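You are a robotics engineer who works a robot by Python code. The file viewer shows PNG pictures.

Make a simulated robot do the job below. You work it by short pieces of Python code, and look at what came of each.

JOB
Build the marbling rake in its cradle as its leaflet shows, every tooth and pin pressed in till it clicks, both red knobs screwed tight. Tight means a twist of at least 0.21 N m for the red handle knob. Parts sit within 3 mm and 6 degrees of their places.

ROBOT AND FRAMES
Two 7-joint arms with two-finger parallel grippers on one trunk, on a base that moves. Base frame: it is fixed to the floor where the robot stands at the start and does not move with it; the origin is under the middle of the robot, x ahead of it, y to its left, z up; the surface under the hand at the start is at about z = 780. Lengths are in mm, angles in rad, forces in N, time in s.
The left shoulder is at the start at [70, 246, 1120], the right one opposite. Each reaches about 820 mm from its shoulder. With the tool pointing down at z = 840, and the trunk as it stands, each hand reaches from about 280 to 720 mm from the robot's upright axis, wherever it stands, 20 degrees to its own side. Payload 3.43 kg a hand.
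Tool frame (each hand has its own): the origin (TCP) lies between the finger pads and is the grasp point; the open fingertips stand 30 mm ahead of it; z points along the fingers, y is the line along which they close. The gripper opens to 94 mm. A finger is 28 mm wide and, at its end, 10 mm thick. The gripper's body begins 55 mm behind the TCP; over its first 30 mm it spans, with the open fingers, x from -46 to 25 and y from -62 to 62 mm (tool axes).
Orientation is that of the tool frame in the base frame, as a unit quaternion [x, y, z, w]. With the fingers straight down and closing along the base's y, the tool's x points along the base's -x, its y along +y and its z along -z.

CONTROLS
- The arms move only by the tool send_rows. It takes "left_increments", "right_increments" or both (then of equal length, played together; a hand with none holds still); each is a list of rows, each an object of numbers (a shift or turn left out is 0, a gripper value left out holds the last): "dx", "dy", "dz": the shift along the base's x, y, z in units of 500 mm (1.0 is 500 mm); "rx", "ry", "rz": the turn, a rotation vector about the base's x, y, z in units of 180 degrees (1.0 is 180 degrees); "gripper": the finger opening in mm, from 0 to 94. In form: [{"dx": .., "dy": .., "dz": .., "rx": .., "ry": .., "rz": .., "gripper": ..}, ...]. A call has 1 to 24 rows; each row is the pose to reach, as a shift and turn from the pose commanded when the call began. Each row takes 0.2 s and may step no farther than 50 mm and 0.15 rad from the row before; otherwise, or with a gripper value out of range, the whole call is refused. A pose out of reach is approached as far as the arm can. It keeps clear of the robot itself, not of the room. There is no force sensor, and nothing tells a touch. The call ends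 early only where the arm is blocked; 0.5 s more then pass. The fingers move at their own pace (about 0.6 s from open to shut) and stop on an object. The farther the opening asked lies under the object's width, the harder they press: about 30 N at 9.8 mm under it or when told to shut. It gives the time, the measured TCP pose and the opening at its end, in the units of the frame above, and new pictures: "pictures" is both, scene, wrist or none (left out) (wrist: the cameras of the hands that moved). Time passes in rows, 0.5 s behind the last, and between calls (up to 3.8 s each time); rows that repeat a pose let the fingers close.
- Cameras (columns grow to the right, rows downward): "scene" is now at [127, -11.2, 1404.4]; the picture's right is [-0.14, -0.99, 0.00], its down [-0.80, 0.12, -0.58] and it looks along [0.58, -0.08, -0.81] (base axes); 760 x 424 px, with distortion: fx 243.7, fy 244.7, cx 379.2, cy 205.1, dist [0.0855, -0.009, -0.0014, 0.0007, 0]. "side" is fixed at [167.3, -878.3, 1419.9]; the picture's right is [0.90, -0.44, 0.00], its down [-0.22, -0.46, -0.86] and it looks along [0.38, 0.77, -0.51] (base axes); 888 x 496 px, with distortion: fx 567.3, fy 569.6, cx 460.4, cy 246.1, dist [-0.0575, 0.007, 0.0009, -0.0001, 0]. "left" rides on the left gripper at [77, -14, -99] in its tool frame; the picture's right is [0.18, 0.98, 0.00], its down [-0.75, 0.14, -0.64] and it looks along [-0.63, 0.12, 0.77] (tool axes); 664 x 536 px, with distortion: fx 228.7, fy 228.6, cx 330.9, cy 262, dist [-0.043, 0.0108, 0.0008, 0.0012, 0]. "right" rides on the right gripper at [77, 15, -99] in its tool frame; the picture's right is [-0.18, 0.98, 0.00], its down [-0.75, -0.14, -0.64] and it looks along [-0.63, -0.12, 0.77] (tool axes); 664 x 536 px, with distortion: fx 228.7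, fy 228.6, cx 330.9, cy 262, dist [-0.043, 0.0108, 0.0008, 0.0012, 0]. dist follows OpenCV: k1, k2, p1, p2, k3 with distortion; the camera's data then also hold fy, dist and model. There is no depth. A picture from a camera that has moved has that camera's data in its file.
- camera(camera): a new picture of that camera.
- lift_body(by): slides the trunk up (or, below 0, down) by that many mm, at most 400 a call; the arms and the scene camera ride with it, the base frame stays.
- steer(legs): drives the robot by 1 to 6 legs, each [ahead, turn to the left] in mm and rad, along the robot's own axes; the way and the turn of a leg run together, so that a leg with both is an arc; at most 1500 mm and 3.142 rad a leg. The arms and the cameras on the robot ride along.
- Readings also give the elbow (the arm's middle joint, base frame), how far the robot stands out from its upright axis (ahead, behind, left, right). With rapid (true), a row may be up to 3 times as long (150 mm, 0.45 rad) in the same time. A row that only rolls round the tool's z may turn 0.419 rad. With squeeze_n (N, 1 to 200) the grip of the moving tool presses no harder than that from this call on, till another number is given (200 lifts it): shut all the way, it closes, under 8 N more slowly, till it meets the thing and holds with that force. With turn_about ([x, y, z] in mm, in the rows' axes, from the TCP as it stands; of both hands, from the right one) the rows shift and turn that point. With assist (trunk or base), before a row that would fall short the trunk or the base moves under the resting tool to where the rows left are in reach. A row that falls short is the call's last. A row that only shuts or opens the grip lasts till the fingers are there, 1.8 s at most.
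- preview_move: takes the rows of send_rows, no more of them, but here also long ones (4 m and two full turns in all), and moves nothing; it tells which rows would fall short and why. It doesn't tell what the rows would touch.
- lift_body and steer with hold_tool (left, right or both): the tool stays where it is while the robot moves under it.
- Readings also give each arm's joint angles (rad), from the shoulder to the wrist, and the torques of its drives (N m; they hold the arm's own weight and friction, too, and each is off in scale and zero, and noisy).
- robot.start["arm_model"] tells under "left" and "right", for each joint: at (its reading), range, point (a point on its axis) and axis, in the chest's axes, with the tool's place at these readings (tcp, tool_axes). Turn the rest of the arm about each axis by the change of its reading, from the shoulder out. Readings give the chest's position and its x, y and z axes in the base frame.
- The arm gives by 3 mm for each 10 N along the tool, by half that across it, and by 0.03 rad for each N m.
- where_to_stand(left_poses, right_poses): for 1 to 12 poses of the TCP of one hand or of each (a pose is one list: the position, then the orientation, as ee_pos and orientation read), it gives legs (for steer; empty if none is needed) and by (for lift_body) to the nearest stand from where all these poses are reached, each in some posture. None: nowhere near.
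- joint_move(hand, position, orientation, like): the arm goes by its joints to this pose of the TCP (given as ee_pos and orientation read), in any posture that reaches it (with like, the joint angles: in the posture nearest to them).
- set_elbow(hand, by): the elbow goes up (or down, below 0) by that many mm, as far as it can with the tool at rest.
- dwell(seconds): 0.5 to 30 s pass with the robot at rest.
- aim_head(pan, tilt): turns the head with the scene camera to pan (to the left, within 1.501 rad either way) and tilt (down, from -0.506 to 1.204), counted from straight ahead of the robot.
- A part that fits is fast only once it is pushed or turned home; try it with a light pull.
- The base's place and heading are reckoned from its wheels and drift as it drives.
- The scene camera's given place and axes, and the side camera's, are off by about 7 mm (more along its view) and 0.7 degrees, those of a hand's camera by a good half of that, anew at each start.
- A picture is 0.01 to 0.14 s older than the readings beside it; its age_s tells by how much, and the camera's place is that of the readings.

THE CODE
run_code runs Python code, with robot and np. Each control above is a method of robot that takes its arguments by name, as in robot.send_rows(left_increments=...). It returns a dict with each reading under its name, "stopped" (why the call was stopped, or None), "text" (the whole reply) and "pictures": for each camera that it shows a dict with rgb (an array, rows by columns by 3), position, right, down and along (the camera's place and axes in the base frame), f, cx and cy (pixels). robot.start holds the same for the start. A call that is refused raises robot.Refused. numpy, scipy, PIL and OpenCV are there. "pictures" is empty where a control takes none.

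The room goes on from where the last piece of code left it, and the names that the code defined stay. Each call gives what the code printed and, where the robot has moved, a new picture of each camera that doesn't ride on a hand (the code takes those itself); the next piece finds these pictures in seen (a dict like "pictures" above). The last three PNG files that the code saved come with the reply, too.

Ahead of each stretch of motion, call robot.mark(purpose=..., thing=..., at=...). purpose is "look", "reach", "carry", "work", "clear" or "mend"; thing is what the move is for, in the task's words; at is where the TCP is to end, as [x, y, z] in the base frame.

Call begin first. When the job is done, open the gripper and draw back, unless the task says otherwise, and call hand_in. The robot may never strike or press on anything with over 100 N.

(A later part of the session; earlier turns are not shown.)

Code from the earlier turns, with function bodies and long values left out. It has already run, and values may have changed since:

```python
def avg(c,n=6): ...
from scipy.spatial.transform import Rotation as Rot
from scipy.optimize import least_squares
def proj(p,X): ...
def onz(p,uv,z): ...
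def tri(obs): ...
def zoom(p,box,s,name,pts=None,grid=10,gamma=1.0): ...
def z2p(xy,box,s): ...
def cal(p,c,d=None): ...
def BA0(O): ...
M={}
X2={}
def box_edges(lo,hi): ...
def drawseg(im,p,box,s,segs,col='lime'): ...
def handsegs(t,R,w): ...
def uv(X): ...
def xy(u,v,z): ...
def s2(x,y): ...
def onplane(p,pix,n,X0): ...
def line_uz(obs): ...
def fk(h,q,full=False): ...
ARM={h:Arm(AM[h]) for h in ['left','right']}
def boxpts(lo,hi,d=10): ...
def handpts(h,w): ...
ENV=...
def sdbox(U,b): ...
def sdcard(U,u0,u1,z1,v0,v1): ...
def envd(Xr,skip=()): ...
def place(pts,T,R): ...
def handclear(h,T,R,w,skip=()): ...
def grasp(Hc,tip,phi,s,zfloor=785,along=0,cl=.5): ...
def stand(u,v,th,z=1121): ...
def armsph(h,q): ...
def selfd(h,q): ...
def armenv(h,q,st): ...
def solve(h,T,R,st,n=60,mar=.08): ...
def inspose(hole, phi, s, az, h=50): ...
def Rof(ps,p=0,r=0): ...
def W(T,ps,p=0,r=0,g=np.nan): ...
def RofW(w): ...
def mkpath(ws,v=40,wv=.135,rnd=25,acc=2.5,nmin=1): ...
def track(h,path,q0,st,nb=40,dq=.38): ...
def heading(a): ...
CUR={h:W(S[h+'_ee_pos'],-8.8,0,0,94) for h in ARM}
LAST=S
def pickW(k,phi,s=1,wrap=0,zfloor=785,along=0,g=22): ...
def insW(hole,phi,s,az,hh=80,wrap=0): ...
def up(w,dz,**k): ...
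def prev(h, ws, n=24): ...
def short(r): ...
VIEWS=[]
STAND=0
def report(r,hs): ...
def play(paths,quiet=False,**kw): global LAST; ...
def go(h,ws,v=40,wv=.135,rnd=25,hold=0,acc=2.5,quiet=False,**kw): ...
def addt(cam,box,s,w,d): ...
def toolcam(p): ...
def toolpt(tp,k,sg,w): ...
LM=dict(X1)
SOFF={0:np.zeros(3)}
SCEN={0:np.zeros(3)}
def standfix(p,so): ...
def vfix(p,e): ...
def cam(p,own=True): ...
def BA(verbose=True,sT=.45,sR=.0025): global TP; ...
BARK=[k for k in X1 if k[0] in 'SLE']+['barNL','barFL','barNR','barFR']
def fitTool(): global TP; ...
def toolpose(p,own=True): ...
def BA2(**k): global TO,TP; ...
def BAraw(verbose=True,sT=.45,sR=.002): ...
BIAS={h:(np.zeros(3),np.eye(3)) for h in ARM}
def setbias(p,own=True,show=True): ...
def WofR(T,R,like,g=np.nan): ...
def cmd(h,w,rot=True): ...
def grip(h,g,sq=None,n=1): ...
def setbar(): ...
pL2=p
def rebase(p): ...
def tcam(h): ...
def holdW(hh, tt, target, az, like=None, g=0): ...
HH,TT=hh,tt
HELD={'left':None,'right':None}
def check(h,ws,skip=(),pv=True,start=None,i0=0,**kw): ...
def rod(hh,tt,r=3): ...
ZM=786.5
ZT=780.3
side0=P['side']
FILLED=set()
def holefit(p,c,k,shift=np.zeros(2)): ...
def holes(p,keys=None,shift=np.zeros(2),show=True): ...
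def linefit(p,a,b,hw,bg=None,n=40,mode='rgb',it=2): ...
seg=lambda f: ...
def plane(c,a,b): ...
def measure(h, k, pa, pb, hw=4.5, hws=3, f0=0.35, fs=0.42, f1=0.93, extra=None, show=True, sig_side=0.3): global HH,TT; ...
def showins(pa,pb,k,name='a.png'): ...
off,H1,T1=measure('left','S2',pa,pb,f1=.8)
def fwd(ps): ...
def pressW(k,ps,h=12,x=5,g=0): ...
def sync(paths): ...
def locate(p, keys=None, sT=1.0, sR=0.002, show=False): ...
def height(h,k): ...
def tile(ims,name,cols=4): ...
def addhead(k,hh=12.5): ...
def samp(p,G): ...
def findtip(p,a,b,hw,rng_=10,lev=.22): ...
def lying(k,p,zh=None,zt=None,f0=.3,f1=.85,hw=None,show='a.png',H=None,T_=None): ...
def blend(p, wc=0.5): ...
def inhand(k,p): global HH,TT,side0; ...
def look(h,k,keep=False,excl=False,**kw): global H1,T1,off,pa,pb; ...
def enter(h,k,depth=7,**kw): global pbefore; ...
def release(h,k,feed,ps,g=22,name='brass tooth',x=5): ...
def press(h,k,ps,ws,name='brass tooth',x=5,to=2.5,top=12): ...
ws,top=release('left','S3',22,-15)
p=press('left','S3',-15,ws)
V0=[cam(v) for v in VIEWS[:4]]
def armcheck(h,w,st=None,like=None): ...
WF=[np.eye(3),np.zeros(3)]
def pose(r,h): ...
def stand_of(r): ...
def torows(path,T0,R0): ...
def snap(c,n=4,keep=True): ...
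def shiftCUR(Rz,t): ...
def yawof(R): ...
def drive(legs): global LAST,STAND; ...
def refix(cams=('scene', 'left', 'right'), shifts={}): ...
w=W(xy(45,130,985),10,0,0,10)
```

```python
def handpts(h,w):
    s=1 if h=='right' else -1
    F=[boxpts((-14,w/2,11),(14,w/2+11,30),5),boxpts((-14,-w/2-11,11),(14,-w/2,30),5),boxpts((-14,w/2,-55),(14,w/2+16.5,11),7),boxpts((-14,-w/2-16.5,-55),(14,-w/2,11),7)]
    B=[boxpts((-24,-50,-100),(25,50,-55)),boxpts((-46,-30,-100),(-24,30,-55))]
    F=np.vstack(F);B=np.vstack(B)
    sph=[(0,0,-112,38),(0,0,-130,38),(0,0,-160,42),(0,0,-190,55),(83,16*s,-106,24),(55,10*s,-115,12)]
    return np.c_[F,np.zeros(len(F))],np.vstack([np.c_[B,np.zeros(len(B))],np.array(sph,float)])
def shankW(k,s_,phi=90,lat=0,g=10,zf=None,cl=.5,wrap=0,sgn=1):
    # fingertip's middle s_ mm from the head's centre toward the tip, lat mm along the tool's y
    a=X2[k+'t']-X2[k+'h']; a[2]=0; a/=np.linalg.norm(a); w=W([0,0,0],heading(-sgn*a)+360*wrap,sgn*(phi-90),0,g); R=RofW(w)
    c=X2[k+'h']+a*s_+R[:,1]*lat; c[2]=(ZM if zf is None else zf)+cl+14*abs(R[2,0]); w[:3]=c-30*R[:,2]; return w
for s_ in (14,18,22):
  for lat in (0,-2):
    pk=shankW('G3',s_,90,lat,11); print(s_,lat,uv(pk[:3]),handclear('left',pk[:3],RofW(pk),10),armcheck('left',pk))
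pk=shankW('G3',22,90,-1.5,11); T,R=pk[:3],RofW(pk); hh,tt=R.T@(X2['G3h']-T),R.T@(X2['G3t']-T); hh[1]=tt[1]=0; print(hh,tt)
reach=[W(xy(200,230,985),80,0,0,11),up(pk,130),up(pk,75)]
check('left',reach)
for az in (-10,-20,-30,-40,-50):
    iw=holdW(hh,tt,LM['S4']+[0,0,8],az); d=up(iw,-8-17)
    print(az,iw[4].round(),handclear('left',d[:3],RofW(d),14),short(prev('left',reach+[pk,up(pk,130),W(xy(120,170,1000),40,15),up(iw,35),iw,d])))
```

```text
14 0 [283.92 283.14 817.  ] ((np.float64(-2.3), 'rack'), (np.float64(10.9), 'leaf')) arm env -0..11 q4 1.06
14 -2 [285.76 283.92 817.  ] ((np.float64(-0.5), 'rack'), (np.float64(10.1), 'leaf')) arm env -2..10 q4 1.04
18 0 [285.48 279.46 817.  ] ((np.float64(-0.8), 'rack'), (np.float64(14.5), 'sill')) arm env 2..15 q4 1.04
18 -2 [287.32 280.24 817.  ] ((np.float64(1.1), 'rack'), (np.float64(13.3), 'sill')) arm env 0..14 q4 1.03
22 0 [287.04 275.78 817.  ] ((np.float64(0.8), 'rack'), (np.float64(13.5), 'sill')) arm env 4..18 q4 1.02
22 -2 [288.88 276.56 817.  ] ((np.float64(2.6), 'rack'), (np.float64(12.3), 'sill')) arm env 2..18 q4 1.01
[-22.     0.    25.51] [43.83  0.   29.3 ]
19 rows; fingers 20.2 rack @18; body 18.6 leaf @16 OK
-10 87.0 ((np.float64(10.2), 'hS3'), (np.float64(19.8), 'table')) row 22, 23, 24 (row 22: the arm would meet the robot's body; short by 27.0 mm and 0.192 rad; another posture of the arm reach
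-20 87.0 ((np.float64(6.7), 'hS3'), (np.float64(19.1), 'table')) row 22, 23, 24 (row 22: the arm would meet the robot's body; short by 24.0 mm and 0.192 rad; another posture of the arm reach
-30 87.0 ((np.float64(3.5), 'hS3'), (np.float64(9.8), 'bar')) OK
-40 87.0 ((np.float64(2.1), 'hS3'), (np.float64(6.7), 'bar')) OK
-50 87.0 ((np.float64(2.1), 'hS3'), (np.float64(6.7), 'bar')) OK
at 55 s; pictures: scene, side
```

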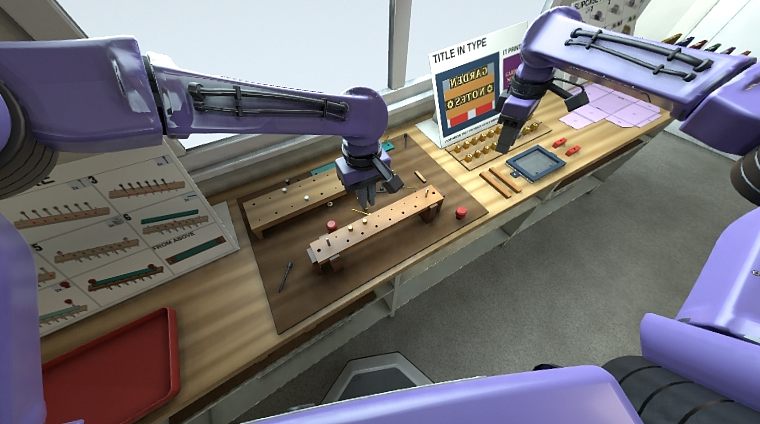

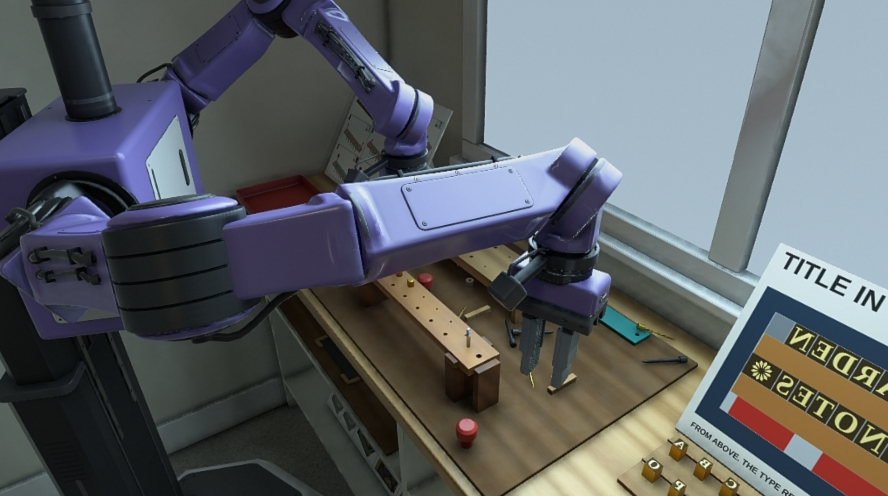

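```python
for k in ('S7','S5'):
  for az in (-20,-30,-40,-50):
    iw=holdW(hh,tt,LM[k]+[0,0,8],az); d=up(iw,-8-17)
    print(k,az,iw[4].round(),handclear('left',d[:3],RofW(d),14),short(prev('left',reach+[pk,up(pk,130),W(xy(120,120,1000),30,15),up(iw,45),iw,d])))
go('left',reach)
pa=snap('left'); locate(pa,show=True); setbias(pa)
i1=lying('G3',pa,show=None,hw=5)
im=zoom(pa,(120,40,520,320),3.5,'b.png',grid=20,pts=proj(cam(pa),[LM[k] for k in('rackFL','rackNL','K5top','W2','matFL')])); i1.save('a.png')
```

```text
S7 -20 87.0 ((np.float64(4.9), 'stud2'), (np.float64(19.0), 'table')) OK
S7 -30 87.0 ((np.float64(4.8), 'stud2'), (np.float64(9.3), 'bar')) OK
S7 -40 87.0 ((np.float64(4.9), 'stud2'), (np.float64(6.7), 'bar')) OK
S7 -50 87.0 ((np.float64(6.6), 'stud2'), (np.float64(6.7), 'bar')) OK
S5 -20 87.0 ((np.float64(12.9), 'bar'), (np.float64(19.1), 'table')) OK
S5 -30 87.0 ((np.float64(12.9), 'bar'), (np.float64(9.6), 'bar')) OK
S5 -40 87.0 ((np.float64(12.9), 'bar'), (np.float64(6.8), 'bar')) OK
S5 -50 87.0 ((np.float64(12.9), 'bar'), (np.float64(6.8), 'bar')) OK
t=59.3 left T=[682.65 151.55 892.3 ] err=[-1.09 -0.68  0.3 ] rot=[ 0.28  0.5  -0.09] w=10.1 q=[ 2.07  0.27  0.24  1.08 -0.06 -1.23  2.78] elb=[  14.  403. 1229.] chest=1120.2 
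{'F1': [1.3, 0.8], 'F2': [1.9, 0.6], 'F3': [2.2, 0.7], 'B1': [1.2, 0.7], 'B2': [1.8, 0.9], 'B4': [5.1, -0.1]}
bias [-0.51 -0.09 -0.9 ] [0.4  0.6  0.01] true-reading [ 0.59  0.59 -1.2 ]
G3 head moved [-1.28  0.82] tip [ 0.83 -0.26] fit 0.06 width 3.6
at 59 s; pictures: scene, side, b.png, a.png
```

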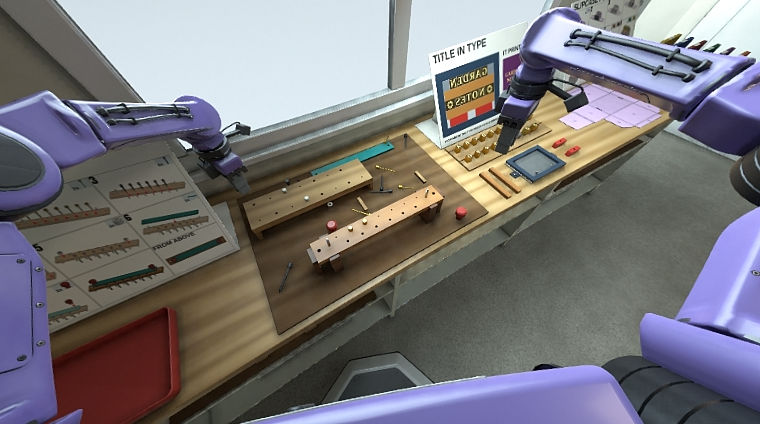

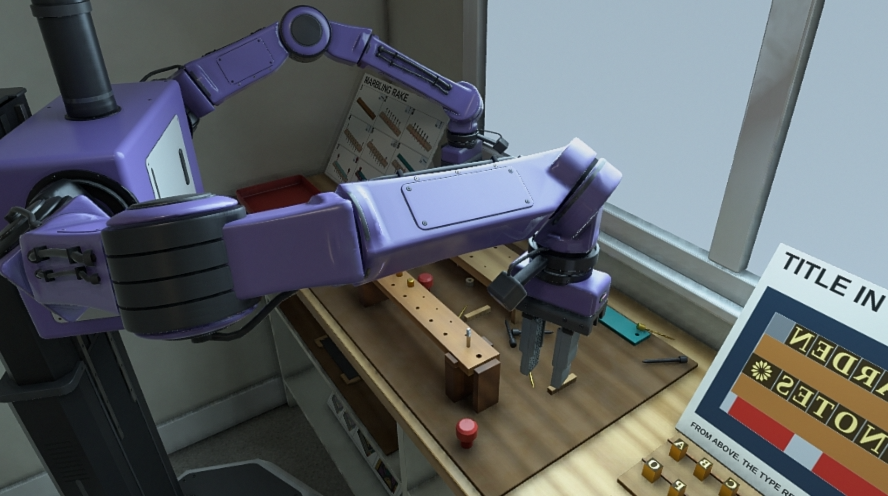

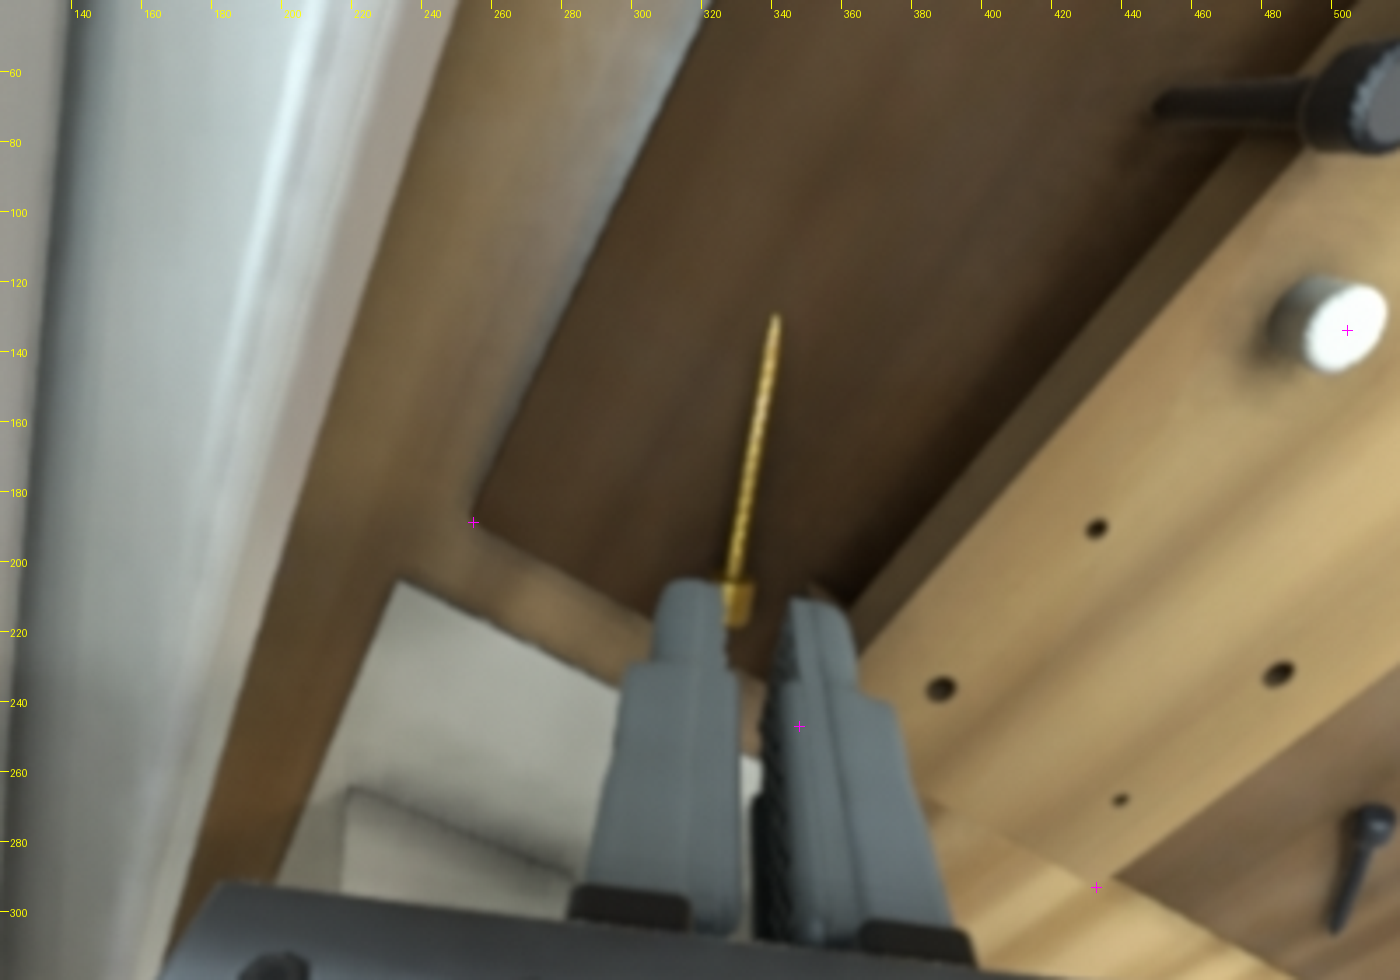

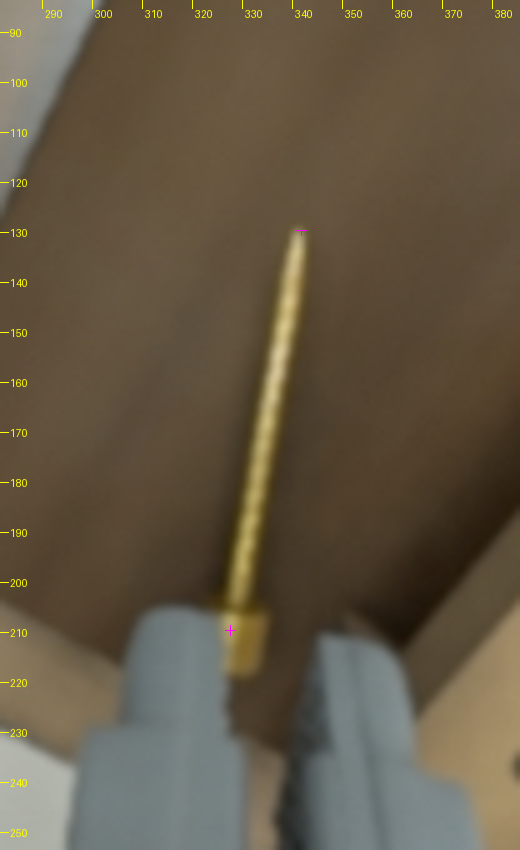

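```python
c_=cam(pa); pK5=pa
print('rack edge',[uv(onz(c_,z2p(a,(120,40),3.5),842.7)).round(1) for a in [(868,640),(1100,381),(1290,168)]],'K5 tip',uv(onz(c_,z2p((1158,105),(120,40),3.5),ZM)))
print('sill edge',[uv(onz(c_,z2p(a,(120,40),3.5),896)).round(1) for a in [(400,0),(150,900)]],uv(X2['G3h']),uv(X2['G3t']))
pk=shankW('G3',22.5,90,-2,10.5); print(uv(pk[:3]),pk[3],handclear('left',pk[:3],RofW(pk),9.5))
c=cmd('left',pk); b=WofR(c[:3],BIAS['left'][1].T@RofW(pk),pk,pk[6]); c=b
go('left',[up(c,58),c],v=18,acc=2)
p=snap('left'); locate(p,show=True); setbias(p); pG=p
i2=lying('G3',p,show='a.png',hw=5,f0=.62,f1=.9)
T,R=toolpose(p); print('in hand',R.T@(X2['G3h']-T),R.T@(X2['G3t']-T),LAST['left_joint torques'])
```

```text
rack edge [array([261.8, 267.6, 842.7]), array([261.3, 206.1, 842.7]), array([261.2, 169.8, 842.7])] K5 tip [264.39 162.65 786.5 ]
sill edge [array([360.8, 220.7, 896. ]), array([360.1, 357. , 896. ])] [277.33 297.04 792.07] [304.89 235.03 787.7 ]
[288.3  277.29 817.  ] 113.95896046930157 ((np.float64(2.2), 'rack'), (np.float64(11.8), 'sill'))
t=61.2 left T=[683.35 151.85 818.  ] err=[-0.64 -1.37  0.1 ] rot=[ 0.33  0.24 -0.5 ] w=10.1 q=[ 1.91  0.27  0.25  1.03 -0.12 -1.08  2.74] elb=[  24.  395. 1186.] chest=1118.9 
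{'F2': [3.5, 0.5], 'B2': [3.4, 0.5]}
bias [-0.64 -1.37  0.1 ] [ 0.33  0.24 -0.5 ] true-reading [ 0. -0.  0.]
G3 head moved [-0.44 -0.74] tip [-0.32 -0.67] fit 0.03 width 4.1
in hand [-23.22   2.3   25.96] [44.63  1.56 30.48] [17.47, 0.58, 3.37, -7.03, -0.03, 0.05, 0.35]
at 61 s; pictures: scene, side, a.png
```

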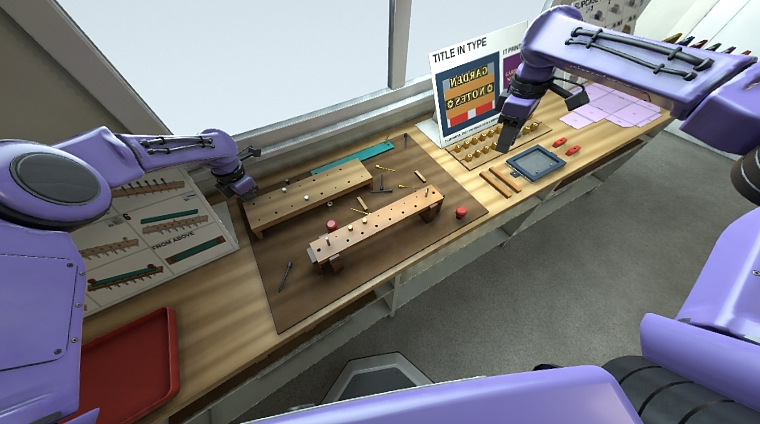

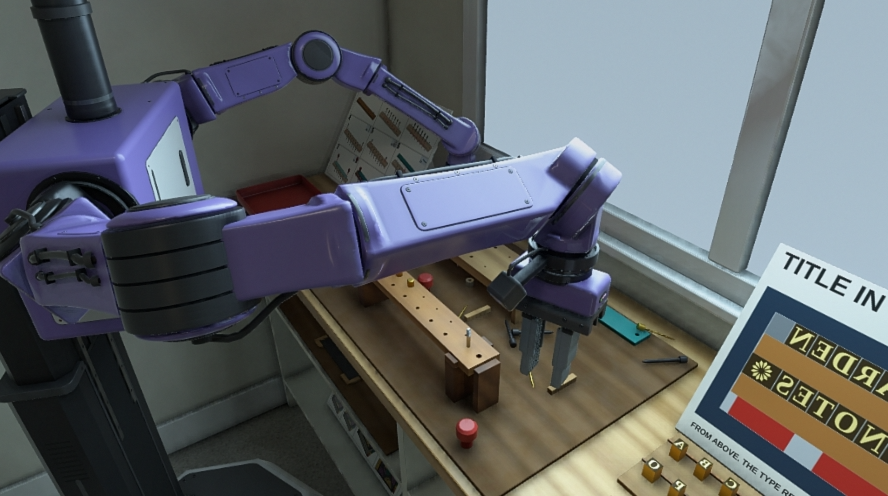

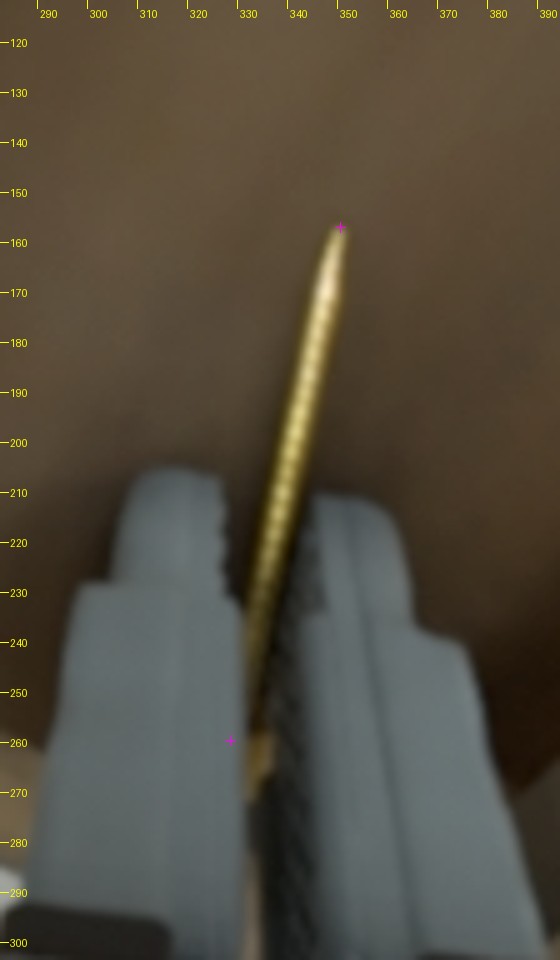

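```python
w=up(CUR['left'],-1); w2=up(w,0,g=0)
play({'left':np.array([w,w2,w2,w2,w2,w2])},squeeze_n=15)
p=snap('left'); blend(p); pG=p
i2=lying('G3',p,show='a.png',hw=5,f0=.62,f1=.9); inhand('G3',p)
```

```text
t=62.9 left T=[683.25 151.75 818.  ] err=[-0.74 -1.47  1.1 ] rot=[0.23 0.3  0.16] w=2.3 q=[ 1.91  0.27  0.25  1.03 -0.11 -1.09  2.75] elb=[  25.  395. 1183.] chest=1118.9 
G3 head moved [1.92 1.52] tip [1.71 1.39] fit 0.04 width 4.2
in hand [-23.09   0.    25.02] [44.74  0.   29.74] angle 86.02239765294398
at 63 s; pictures: scene, side, a.png
```

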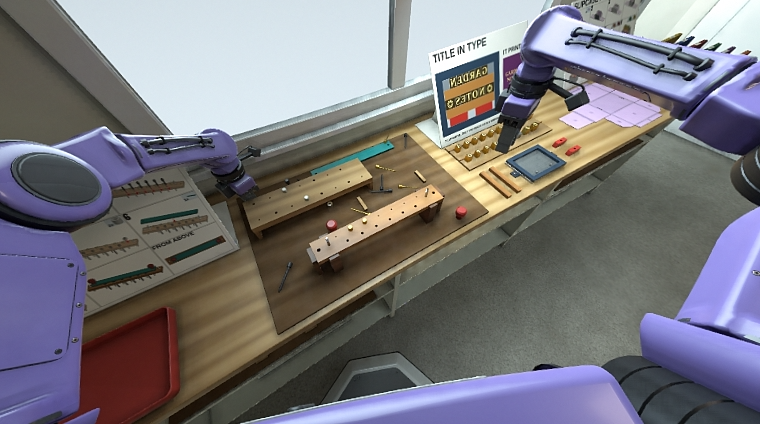

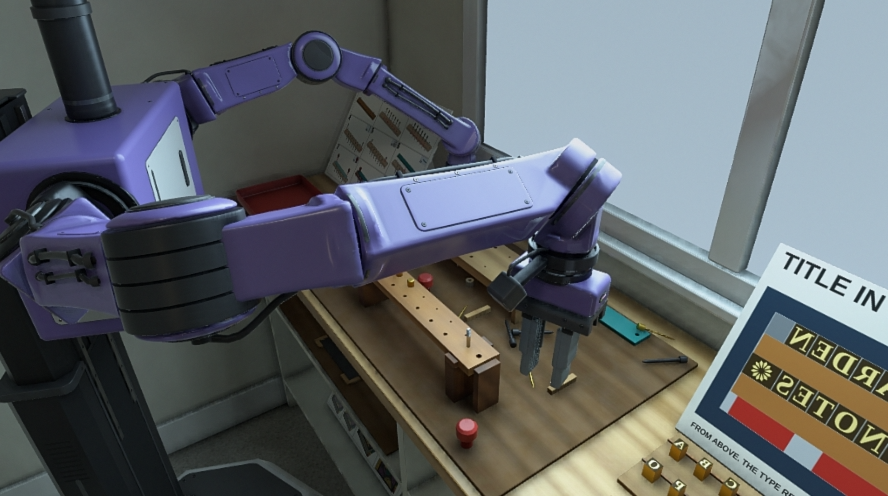

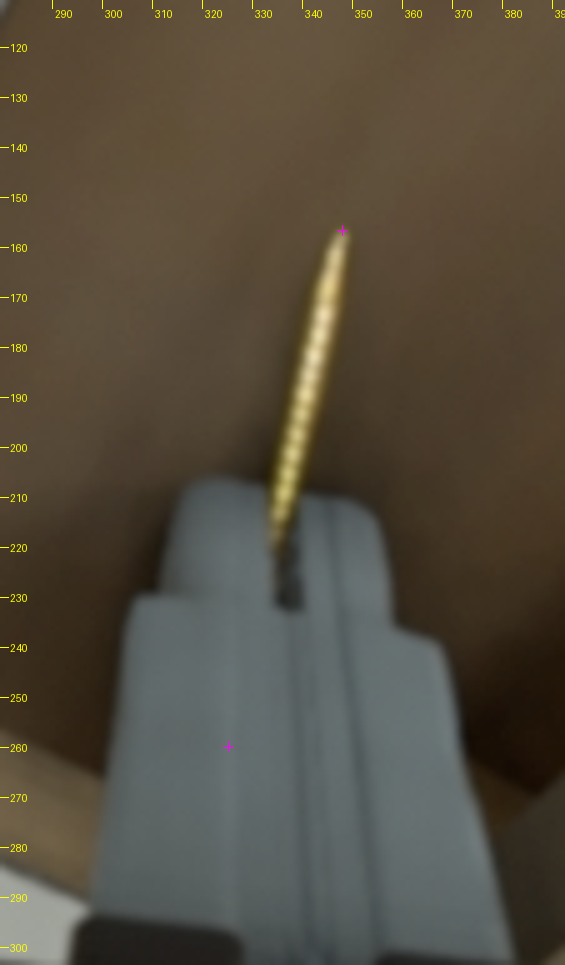

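```python
iw=holdW(HH,TT,LM['S7']+[0,0,45],-25)
ws=[up(CUR['left'],100),W(xy(230,240,990),95,0),W(xy(110,60,1005),20,30),up(iw,15),iw]
check('left',ws,i0=3); print(short(prev('left',ws+[up(iw,-62)])))
i,qs,b,hist=track('left',mkpath([CUR['left']]+ws),LAST['left_joint angles'],stand_of(LAST)); print(i,b.max())
robot.mark(purpose='carry',thing='brass tooth',at=up(iw,-62)[:3].tolist())
go('left',ws,hold=1)
pa=snap('left'); locate(pa,show=True); setbias(pa); pr=snap('right'); locate(pr); pb=snap('side',keep=False)
T,R=toolpose(pa); pts=[T+R@TT,LM['S7'],LM['stud2'],LM['stud2b']]
zoom(pa,(120,20,560,300),3.5,'a.png',grid=20,pts=proj(cam(pa),pts))
c=proj(cam(pr),pts[0])[0].astype(int); i1=zoom(pr,(c[0]-70,c[1]-60,c[0]+70,c[1]+60),6,None,pts=proj(cam(pr),pts))
c=proj(cam(pb),pts[0])[0].astype(int); i2=zoom(pb,(c[0]-35,c[1]-30,c[0]+35,c[1]+40),10,None,pts=proj(cam(pb),pts),gamma=.7); tile([i1,i2],'b.png')
```

```text
28 rows; fingers 43.3 stud2 @27; body 21.2 leaf @3 held [6, 13, 20, 48, 61, 77, 96, 106, 104, 102, 103, 105, 111, 118, 115, 106, 99, 89, 82, 78, 73, 68, 64, 62, 60, 42, 30, 25] row 19 (row 19: the arm would meet the robot's body; short by 10.0 mm and 0.052 rad; another posture of the arm reaches the l
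row 19 (row 19: the arm would meet the robot's body; short by 20.0 mm and 0.122 rad; another posture of the arm reaches the l
-1 15.293970175087466
t=70.8 left T=[ 448.29 -279.78  963.1 ] err=[-0.84 -1.76  0.31] rot=[-0.02 -0.21  0.06] w=1.9 q=[ 1.7  -0.3   1.09  1.53 -2.17 -2.04  2.78] elb=[ -47.  231. 1140.] chest=1116.3 
{'S5': [-4.8, 2.5], 'S6': [-3.3, 2.6], 'S7': [-1.8, 2.6], 'L5': [-5.3, 3.5], 'L6': [-2.6, 3.5], 'E2': [-0.6, 2.8]}
bias [-1.34 -1.29 -0.5 ] [ 0.04 -0.17  0.08] true-reading [-0.49  0.47 -0.81]
at 71 s; pictures: scene, side, a.png, b.png
```

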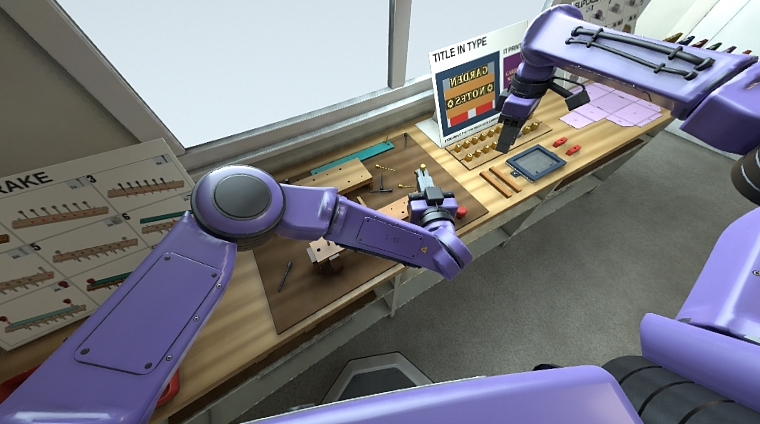

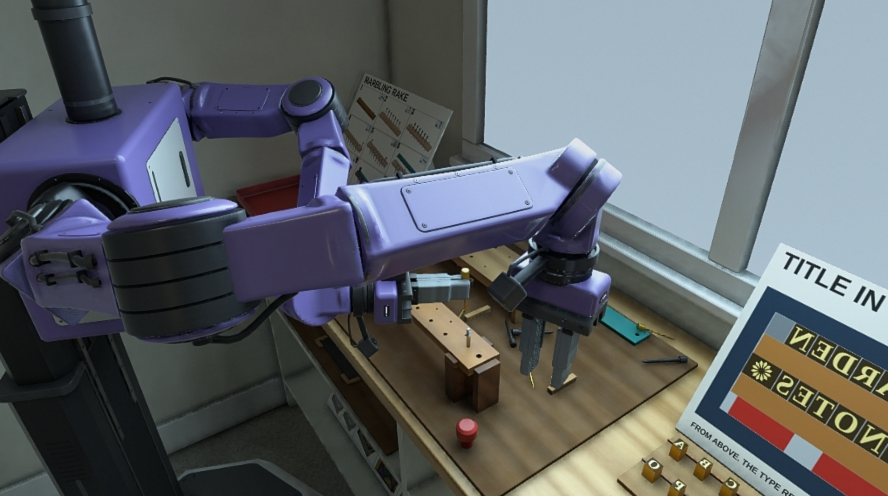

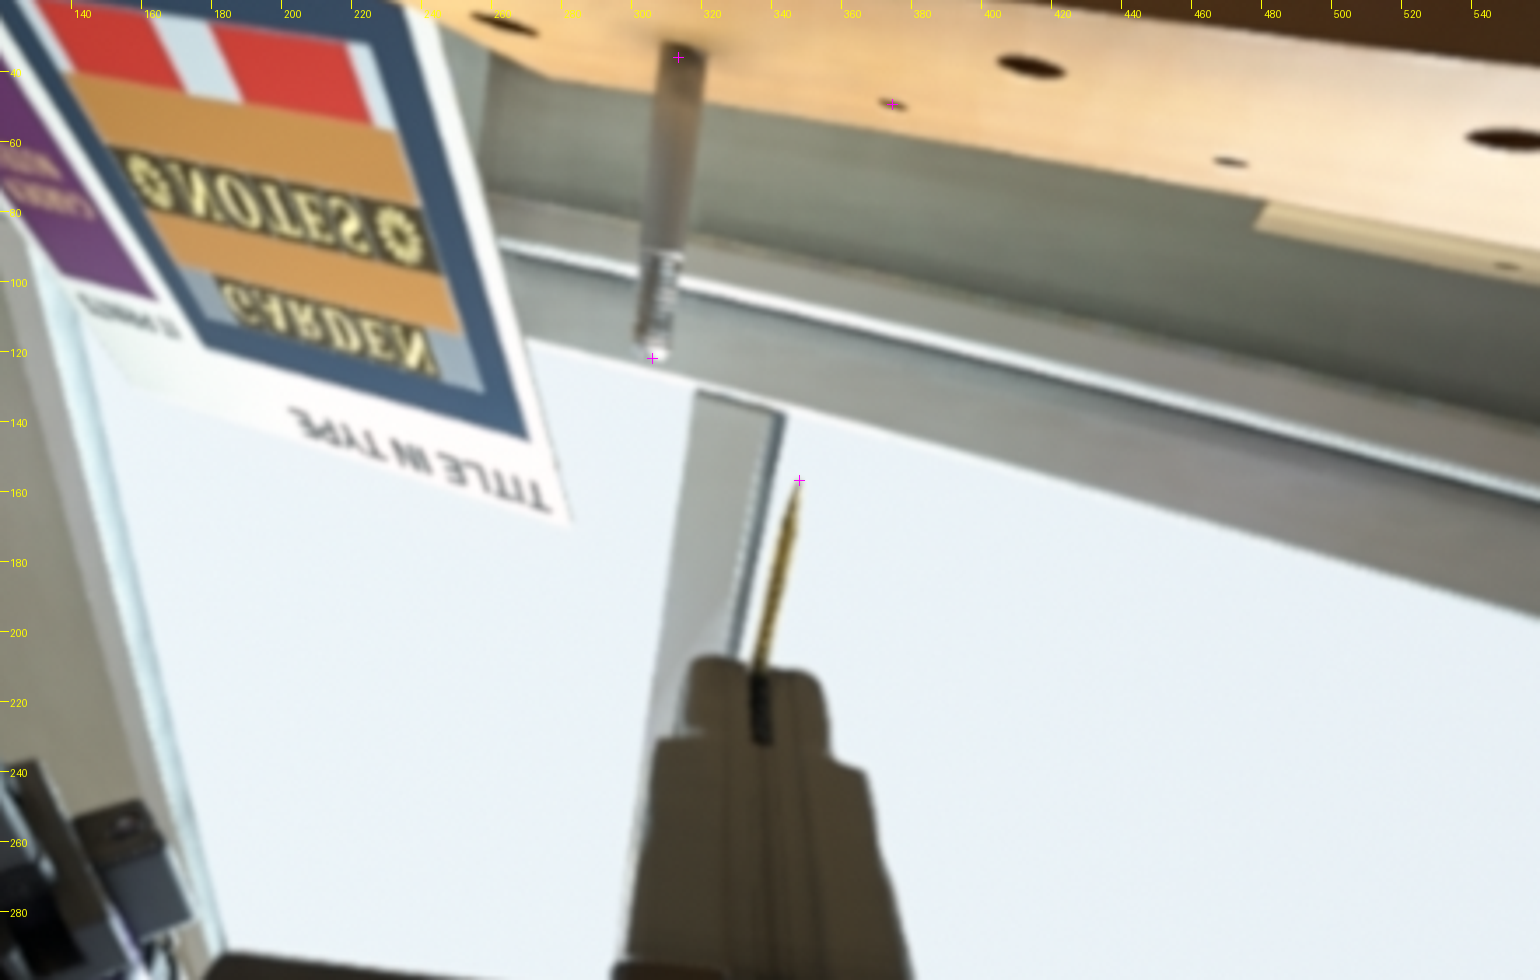

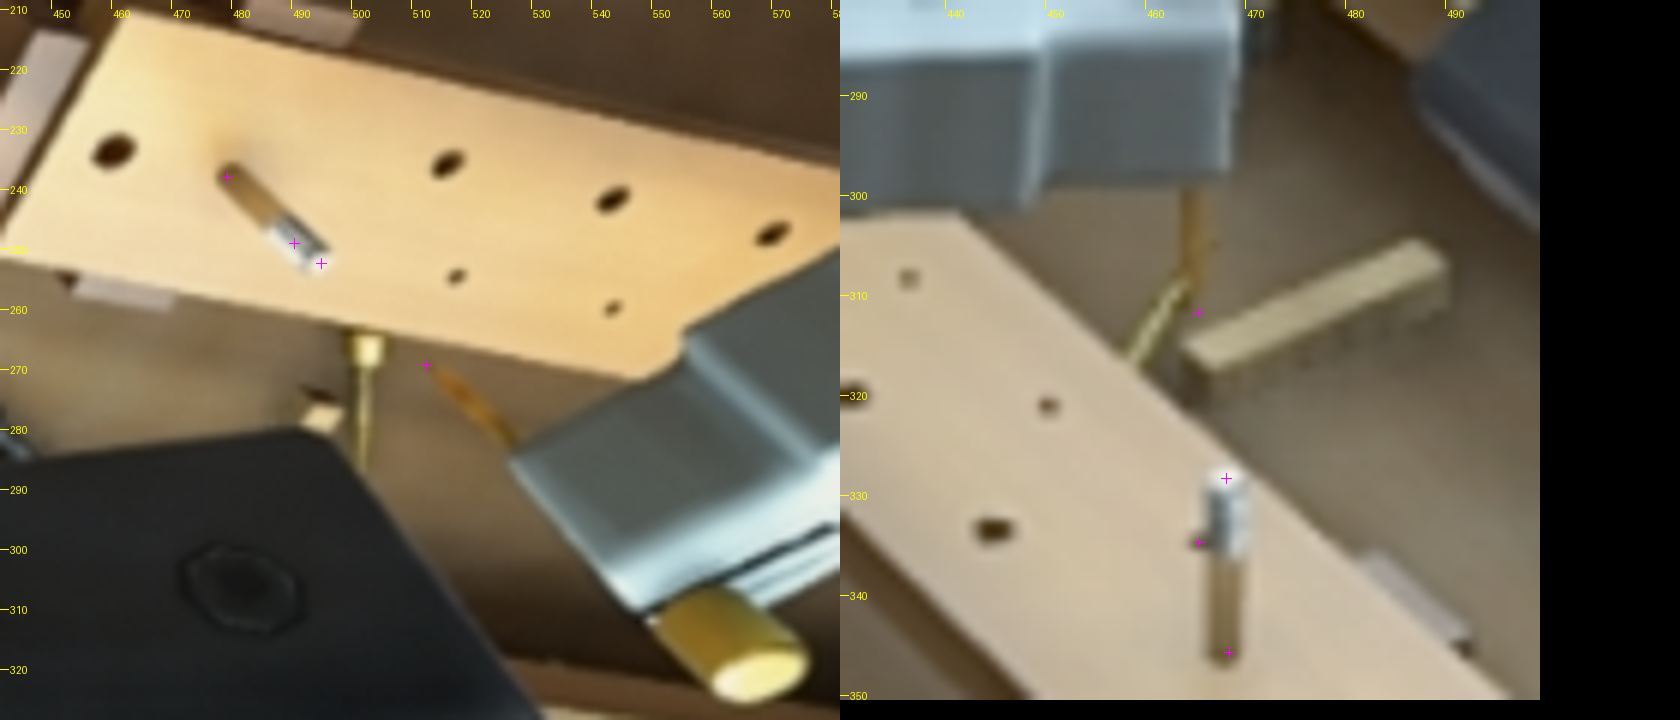

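```python
def measure(h,k,pa,pb,hw=4.5,hws=3,f0=.35,fs=.42,f1=.93,extra=None,show=True,sig_side=.3,f1s=None):
    T,R=toolpose(pa); seg=lambda f:T+R@(HH+f*(TT-HH)); obs=[]
    for p,ff,fe,w,bg,sg in [(pa,f0,f1,hw,None,.2),(pb,fs,f1s or f1,hws,side0['rgb'],sig_side)]+(extra or []):
        if p is None: continue
        c=cam(p); e=proj(c,[seg(ff),seg(fe)]); L=linefit(p,e[0],e[1],w,bg=bg)
        ref=VIEWS[1] if p['cam']=='side' else p
        r=(ref['obs'][k]-proj(c,LM[k])[0]) if k in ref['obs'] else np.zeros(2)
        n,d=plane(c,L[0]-r,L[1]-r); obs+= [(n,d,ff,sg*1.6),(n,d,fe,sg*1.2)]
        if show: print(p['cam'],'shift px',(L[0]-e[0]).round(2),(L[1]-e[1]).round(2),'fit',round(L[2],2),'width',round(L[3],1),'hole res',r.round(2))
        p['line']=L
    H0,T0=seg(0),seg(1); A=[];b=[]
    for n,d,f,sg in obs: A.append(np.r_[n[:2]*(1-f),n[:2]*f]/sg); b.append((d-n@seg(f))/sg)
    for i in range(2):
        r=np.zeros(4); r[i]=1/1.; A.append(r); b.append(0)
        r=np.zeros(4); r[i]=-1/1.2; r[2+i]=1/1.2; A.append(r); b.append(0)
    A=np.array(A); x=np.linalg.lstsq(A,np.array(b),rcond=None)[0]; C=np.linalg.inv(A.T@A)
    H1=H0+np.r_[x[:2],0]; T1=T0+np.r_[x[2:],0]; a=(T1-H1)/np.linalg.norm(T1-H1)
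    off=T1-LM[k]
    if show: print('tip shift',x[2:],'head shift',x[:2],'sd',np.sqrt(np.linalg.eigvalsh(C[2:,2:])),'tip-hole',off,'lean deg',np.degrees(a[:2]))
    return off,H1,T1
def edges(p,a,b,hw,n=20):
    # middle between the two outer edges of a thick rod
    a=np.array(a);b=np.array(b); d=(b-a)/np.linalg.norm(b-a); nn=np.array([-d[1],d[0]]); s=np.arange(-hw-4,hw+4,.25); t=np.linspace(0,1,n)
    I=samp(p,a+t[:,None,None]*(b-a)+s[None,:,None]*nn); g=np.linalg.norm(np.gradient(I,axis=1),axis=-1).mean(0)
    def pk_(m): w=np.clip(g-.6*g[m].max(),0,None)*m; return (w*s).sum()/w.sum()
    l,r=pk_(np.abs(s+hw)<2.8),pk_(np.abs(s-hw)<2.8); return a+nn*(l+r)/2,b+nn*(l+r)/2,r-l
def studline(p,X,z0=4,z1=18):
    c=cam(p); e=proj(c,[X+[0,0,z0],X+[0,0,z1]]); m=X+[0,0,(z0+z1)/2]; dist=(m-c['position'])@c['along']
    a,b,w=edges(p,e[0],e[1],3*c['f']/dist); n,d=plane(c,a,b); print('stud width px',round(w,1),'expected',round(6*c['f']/dist,1),'off mm',round(d-n@m,2)); return n,d-n@m
BA(False); setbias(pa)
bc=np.mean([LM[k] for k in BARK[:15] if k[0]=='E'],0); ex=(LM['E1']-LM['E2']); ex/=np.linalg.norm(ex); print('E span',np.linalg.norm(LM['E1']-LM['E2']),uv(bc),uv(LM['stud2b']),uv(LM['stud1b']))
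STUD={'2':bc-143*ex,'1':bc+143*ex}
n,dd=studline(pa,STUD['2']); X=STUD['2']+n*dd; X[2]=bc[2]; SREF=X
off,H1,T1=measure('left','S7',pa,pb,f0=.62,fs=.62,f1=.9,f1s=.85,extra=[(pr,.62,.9,3.5,None,.25)])
T,R=toolpose(pa); HH,TT=R.T@(H1-T),R.T@(T1-T); print(HH,TT)
c=CUR['left'].copy(); c[:3]+=np.array([0,0,4])-off
print(short(prev('left',[c,up(c,-21)])))
go('left',[up(c,15),c],v=14,acc=2,hold=1)
pa=snap('left'); blend(pa); pr=snap('right'); locate(pr); pb=snap('side',keep=False)
n,dd=studline(pa,SREF,z0=8,z1=18); pa['e'][:3]-=n*dd; setbias(pa)
off,H1,T1=measure('left','S7',pa,pb,f0=.62,fs=.6,f1=.85,f1s=.78,extra=[(pr,.6,.8,3.5,None,.25)])
pts=[H1+.6*(T1-H1),T1,LM['S7']]
zoom(pa,(240,80,420,260),5,'a.png',pts=proj(cam(pa),pts+[SREF+[0,0,12]]))
c=proj(cam(pr),T1)[0].astype(int); i1=zoom(pr,(c[0]-30,c[1]-25,c[0]+40,c[1]+35),12,None,pts=proj(cam(pr),pts))
c=proj(cam(pb),T1)[0].astype(int); i2=zoom(pb,(c[0]-20,c[1]-30,c[0]+20,c[1]+18),15,None,pts=proj(cam(pb),pts),gamma=.7); tile([i1,i2],'b.png')
```

```text
bias [-1.07 -1.15 -0.19] [ 0.03 -0.12  0.11] true-reading [-0.22  0.6  -0.5 ]
E span 338.5642438345666 [  2.18  -3.79 871.37] [   3.21 -147.78  872.22] [  1.25 139.46 871.74]
stud width px 13.4 expected 14.1 off mm 0.33
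left shift px [0.15 0.03] [0.09 0.02] fit 0.03 width 4.4 hole res [ 0.02 -0.01]
side shift px [-1.12 -0.01] [-0.76 -0.01] fit 0.05 width 2.7 hole res [0. 0.]
right shift px [ 0.64 -0.66] [ 0.66 -0.69] fit 0.09 width 3.9 hole res [0. 0.]
tip shift [-1.08  0.23] head shift [-0.77  0.26] sd [0.24 0.28] tip-hole [-1.97 -1.   44.54] lean deg [-0.14  0.  ]
[-23.04   0.04  24.21] [44.82 -0.08 28.64]
OK
t=72.1 left T=[ 450.09 -278.19  923.3 ] err=[-1.01 -1.16  1.04] rot=[ 0.05 -0.3  -0.03] w=1.9 q=[ 1.46 -0.27  1.11  1.45 -2.4  -2.05  2.71] elb=[ -45.  239. 1080.] chest=1122.3 
stud width px 9.7 expected 11.5 off mm -0.96
bias [-0.7  -0.96  0.28] [ 0.05 -0.3   0.  ] true-reading [ 0.31  0.2  -0.77]
left shift px [-0.11 -0.02] [-0.1  -0.02] fit 0.02 width 4.3 hole res [0. 0.]
side shift px [-0.39 -0.02] [-0.59 -0.01] fit 0.15 width 4.8 hole res [0. 0.]
right shift px [-2.63  2.31] [ 0.52 -0.38] fit 0.2 width 3.8 hole res [0. 0.]
tip shift [-0.5   0.14] head shift [ 1.27 -0.76] sd [0.27 0.35] tip-hole [0.   0.3  4.54] lean deg [-1.44  0.78]
at 72 s; pictures: scene, side, a.png, b.png
```

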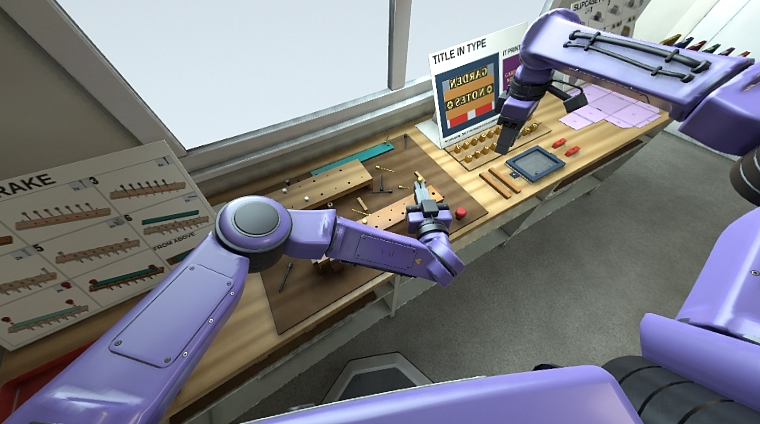

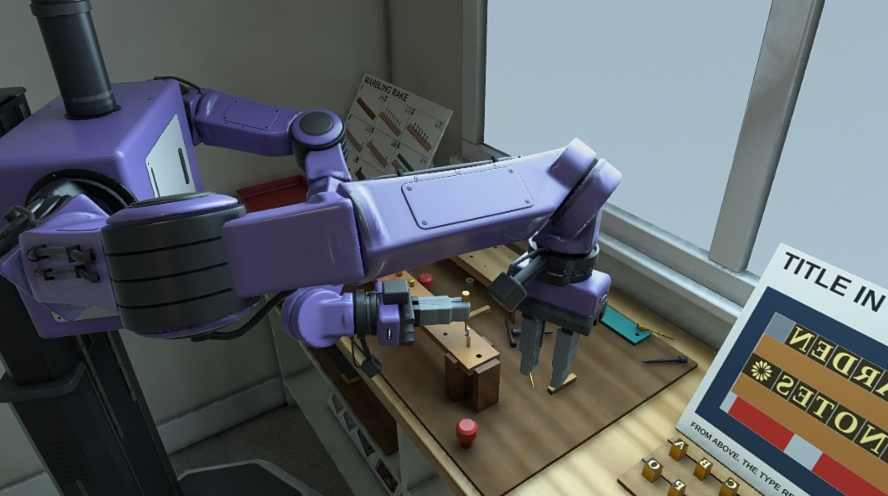

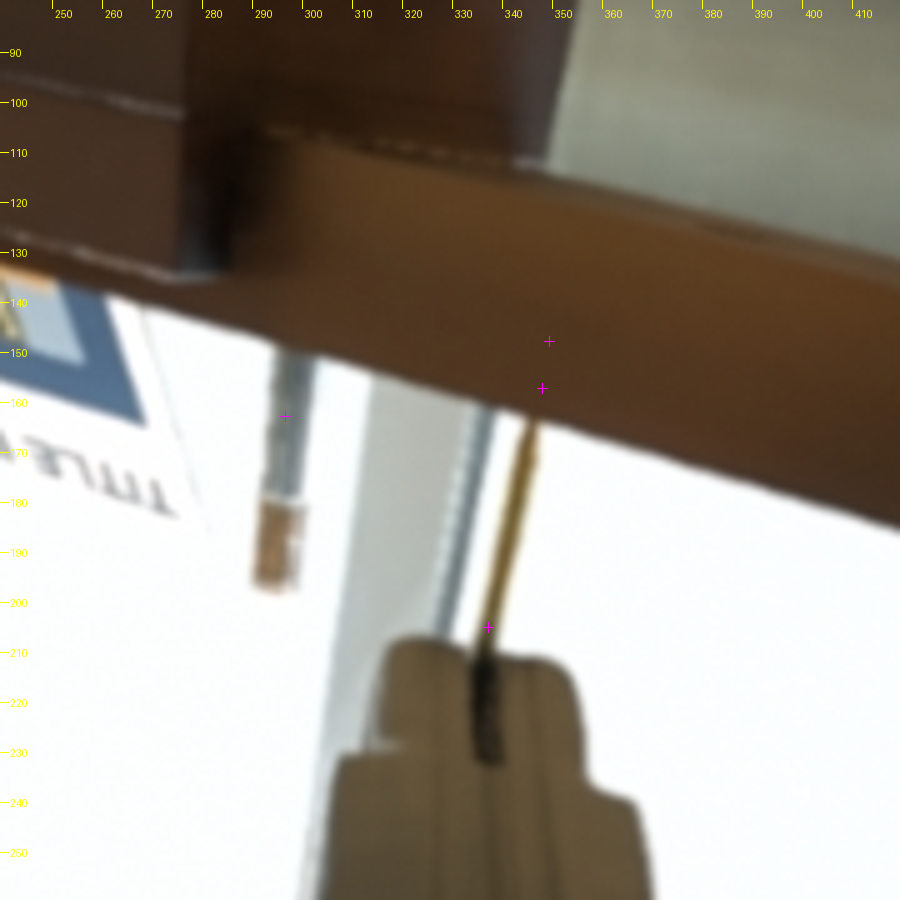

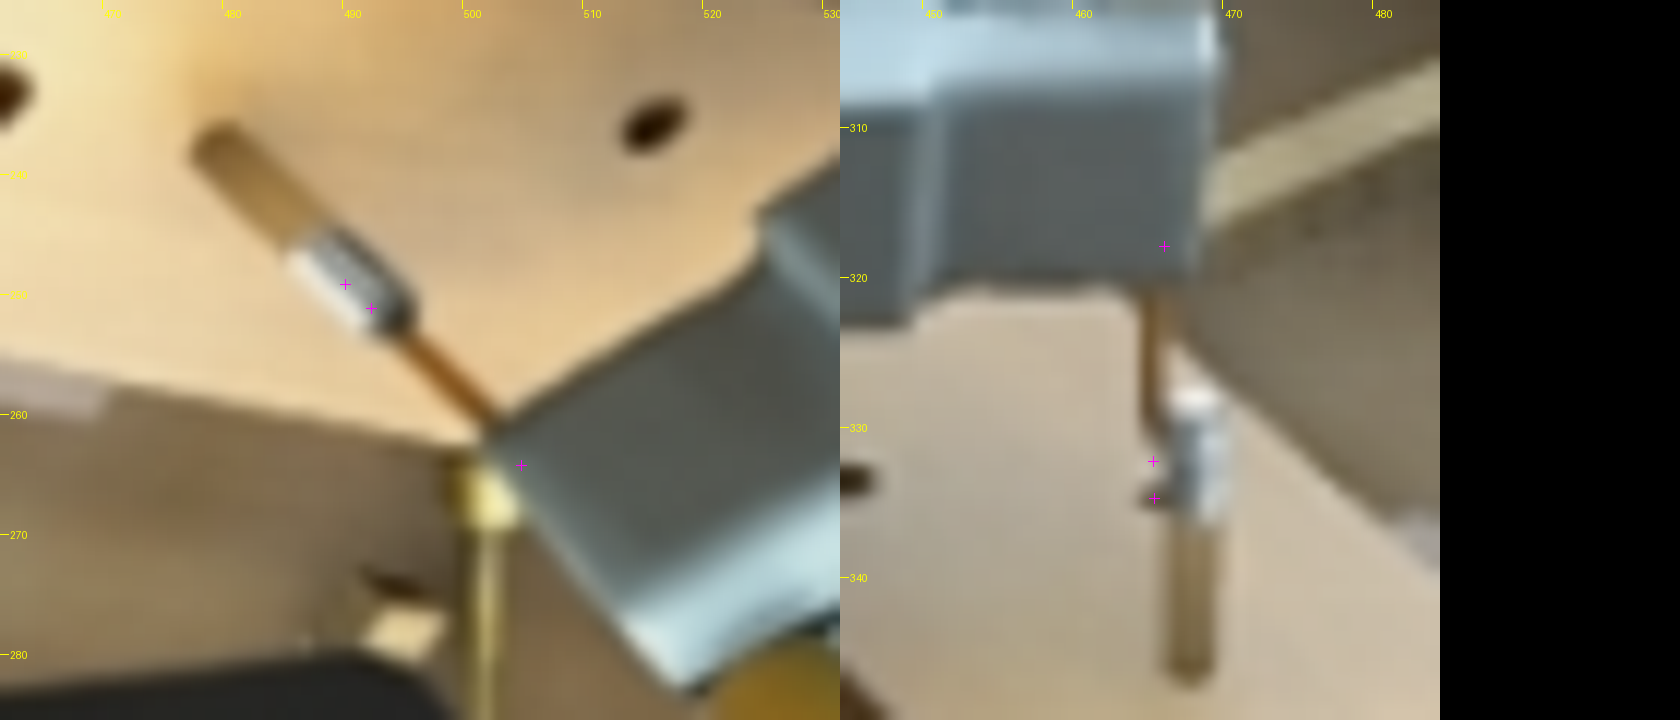

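```python
off,H1,T1=measure('left','S7',pa,pb,f0=.62,fs=.72,f1=.85,f1s=.86,hws=2,extra=[(pr,.74,.88,3,None,.25)],sig_side=.5)
assert np.linalg.norm(off[:2])<1.2
c=CUR['left'].copy(); c[:2]-=off[:2]*.8; c1=c.copy(); c[2]-=off[2]+7
play({'left':np.vstack([[c1],mkpath([c1,c],v=4,acc=1)])})
pa=snap('left',keep=False); blend(pa); pr=snap('right',keep=False); locate(pr); pb=snap('side',keep=False)
T,R=toolpose(pa); pts=[T+R@HH,T+R@TT,LM['S7']]
zoom(pa,(240,100,420,280),5,'a.png',pts=proj(cam(pa),pts+[SREF+[0,0,12]]))
c=proj(cam(pr),LM['S7'])[0].astype(int); i1=zoom(pr,(c[0]-25,c[1]-20,c[0]+70,c[1]+70),8,None,pts=proj(cam(pr),pts))
c=proj(cam(pb),LM['S7'])[0].astype(int); i2=zoom(pb,(c[0]-20,c[1]-42,c[0]+20,c[1]+15),12,None,pts=proj(cam(pb),pts),gamma=.7); tile([i1,i2],'b.png')
```

```text
left shift px [-0.11 -0.02] [-0.1  -0.02] fit 0.02 width 4.3 hole res [0. 0.]
side shift px [-0.77 -0.01] [-0.39 -0.01] fit 0.07 width 1.9 hole res [0. 0.]
right shift px [ 0.47 -0.48] [ 0.42 -0.43] fit 0.03 width 2.8 hole res [0. 0.]
tip shift [-0.75  0.06] head shift [-0.44  0.04] sd [0.26 0.29] tip-hole [-0.25  0.22  4.54] lean deg [-0.22  0.04]
t=73.6 left T=[ 450.59 -277.19  909.9 ] err=[-0.71  0.02 -0.81] rot=[ 0.08 -0.14  0.13] w=1.9 q=[ 1.44 -0.28  1.1   1.43 -2.41 -2.04  2.71] elb=[ -45.  239. 1070.] chest=1118.0
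at 74 s; pictures: scene, side, a.png, b.png
```

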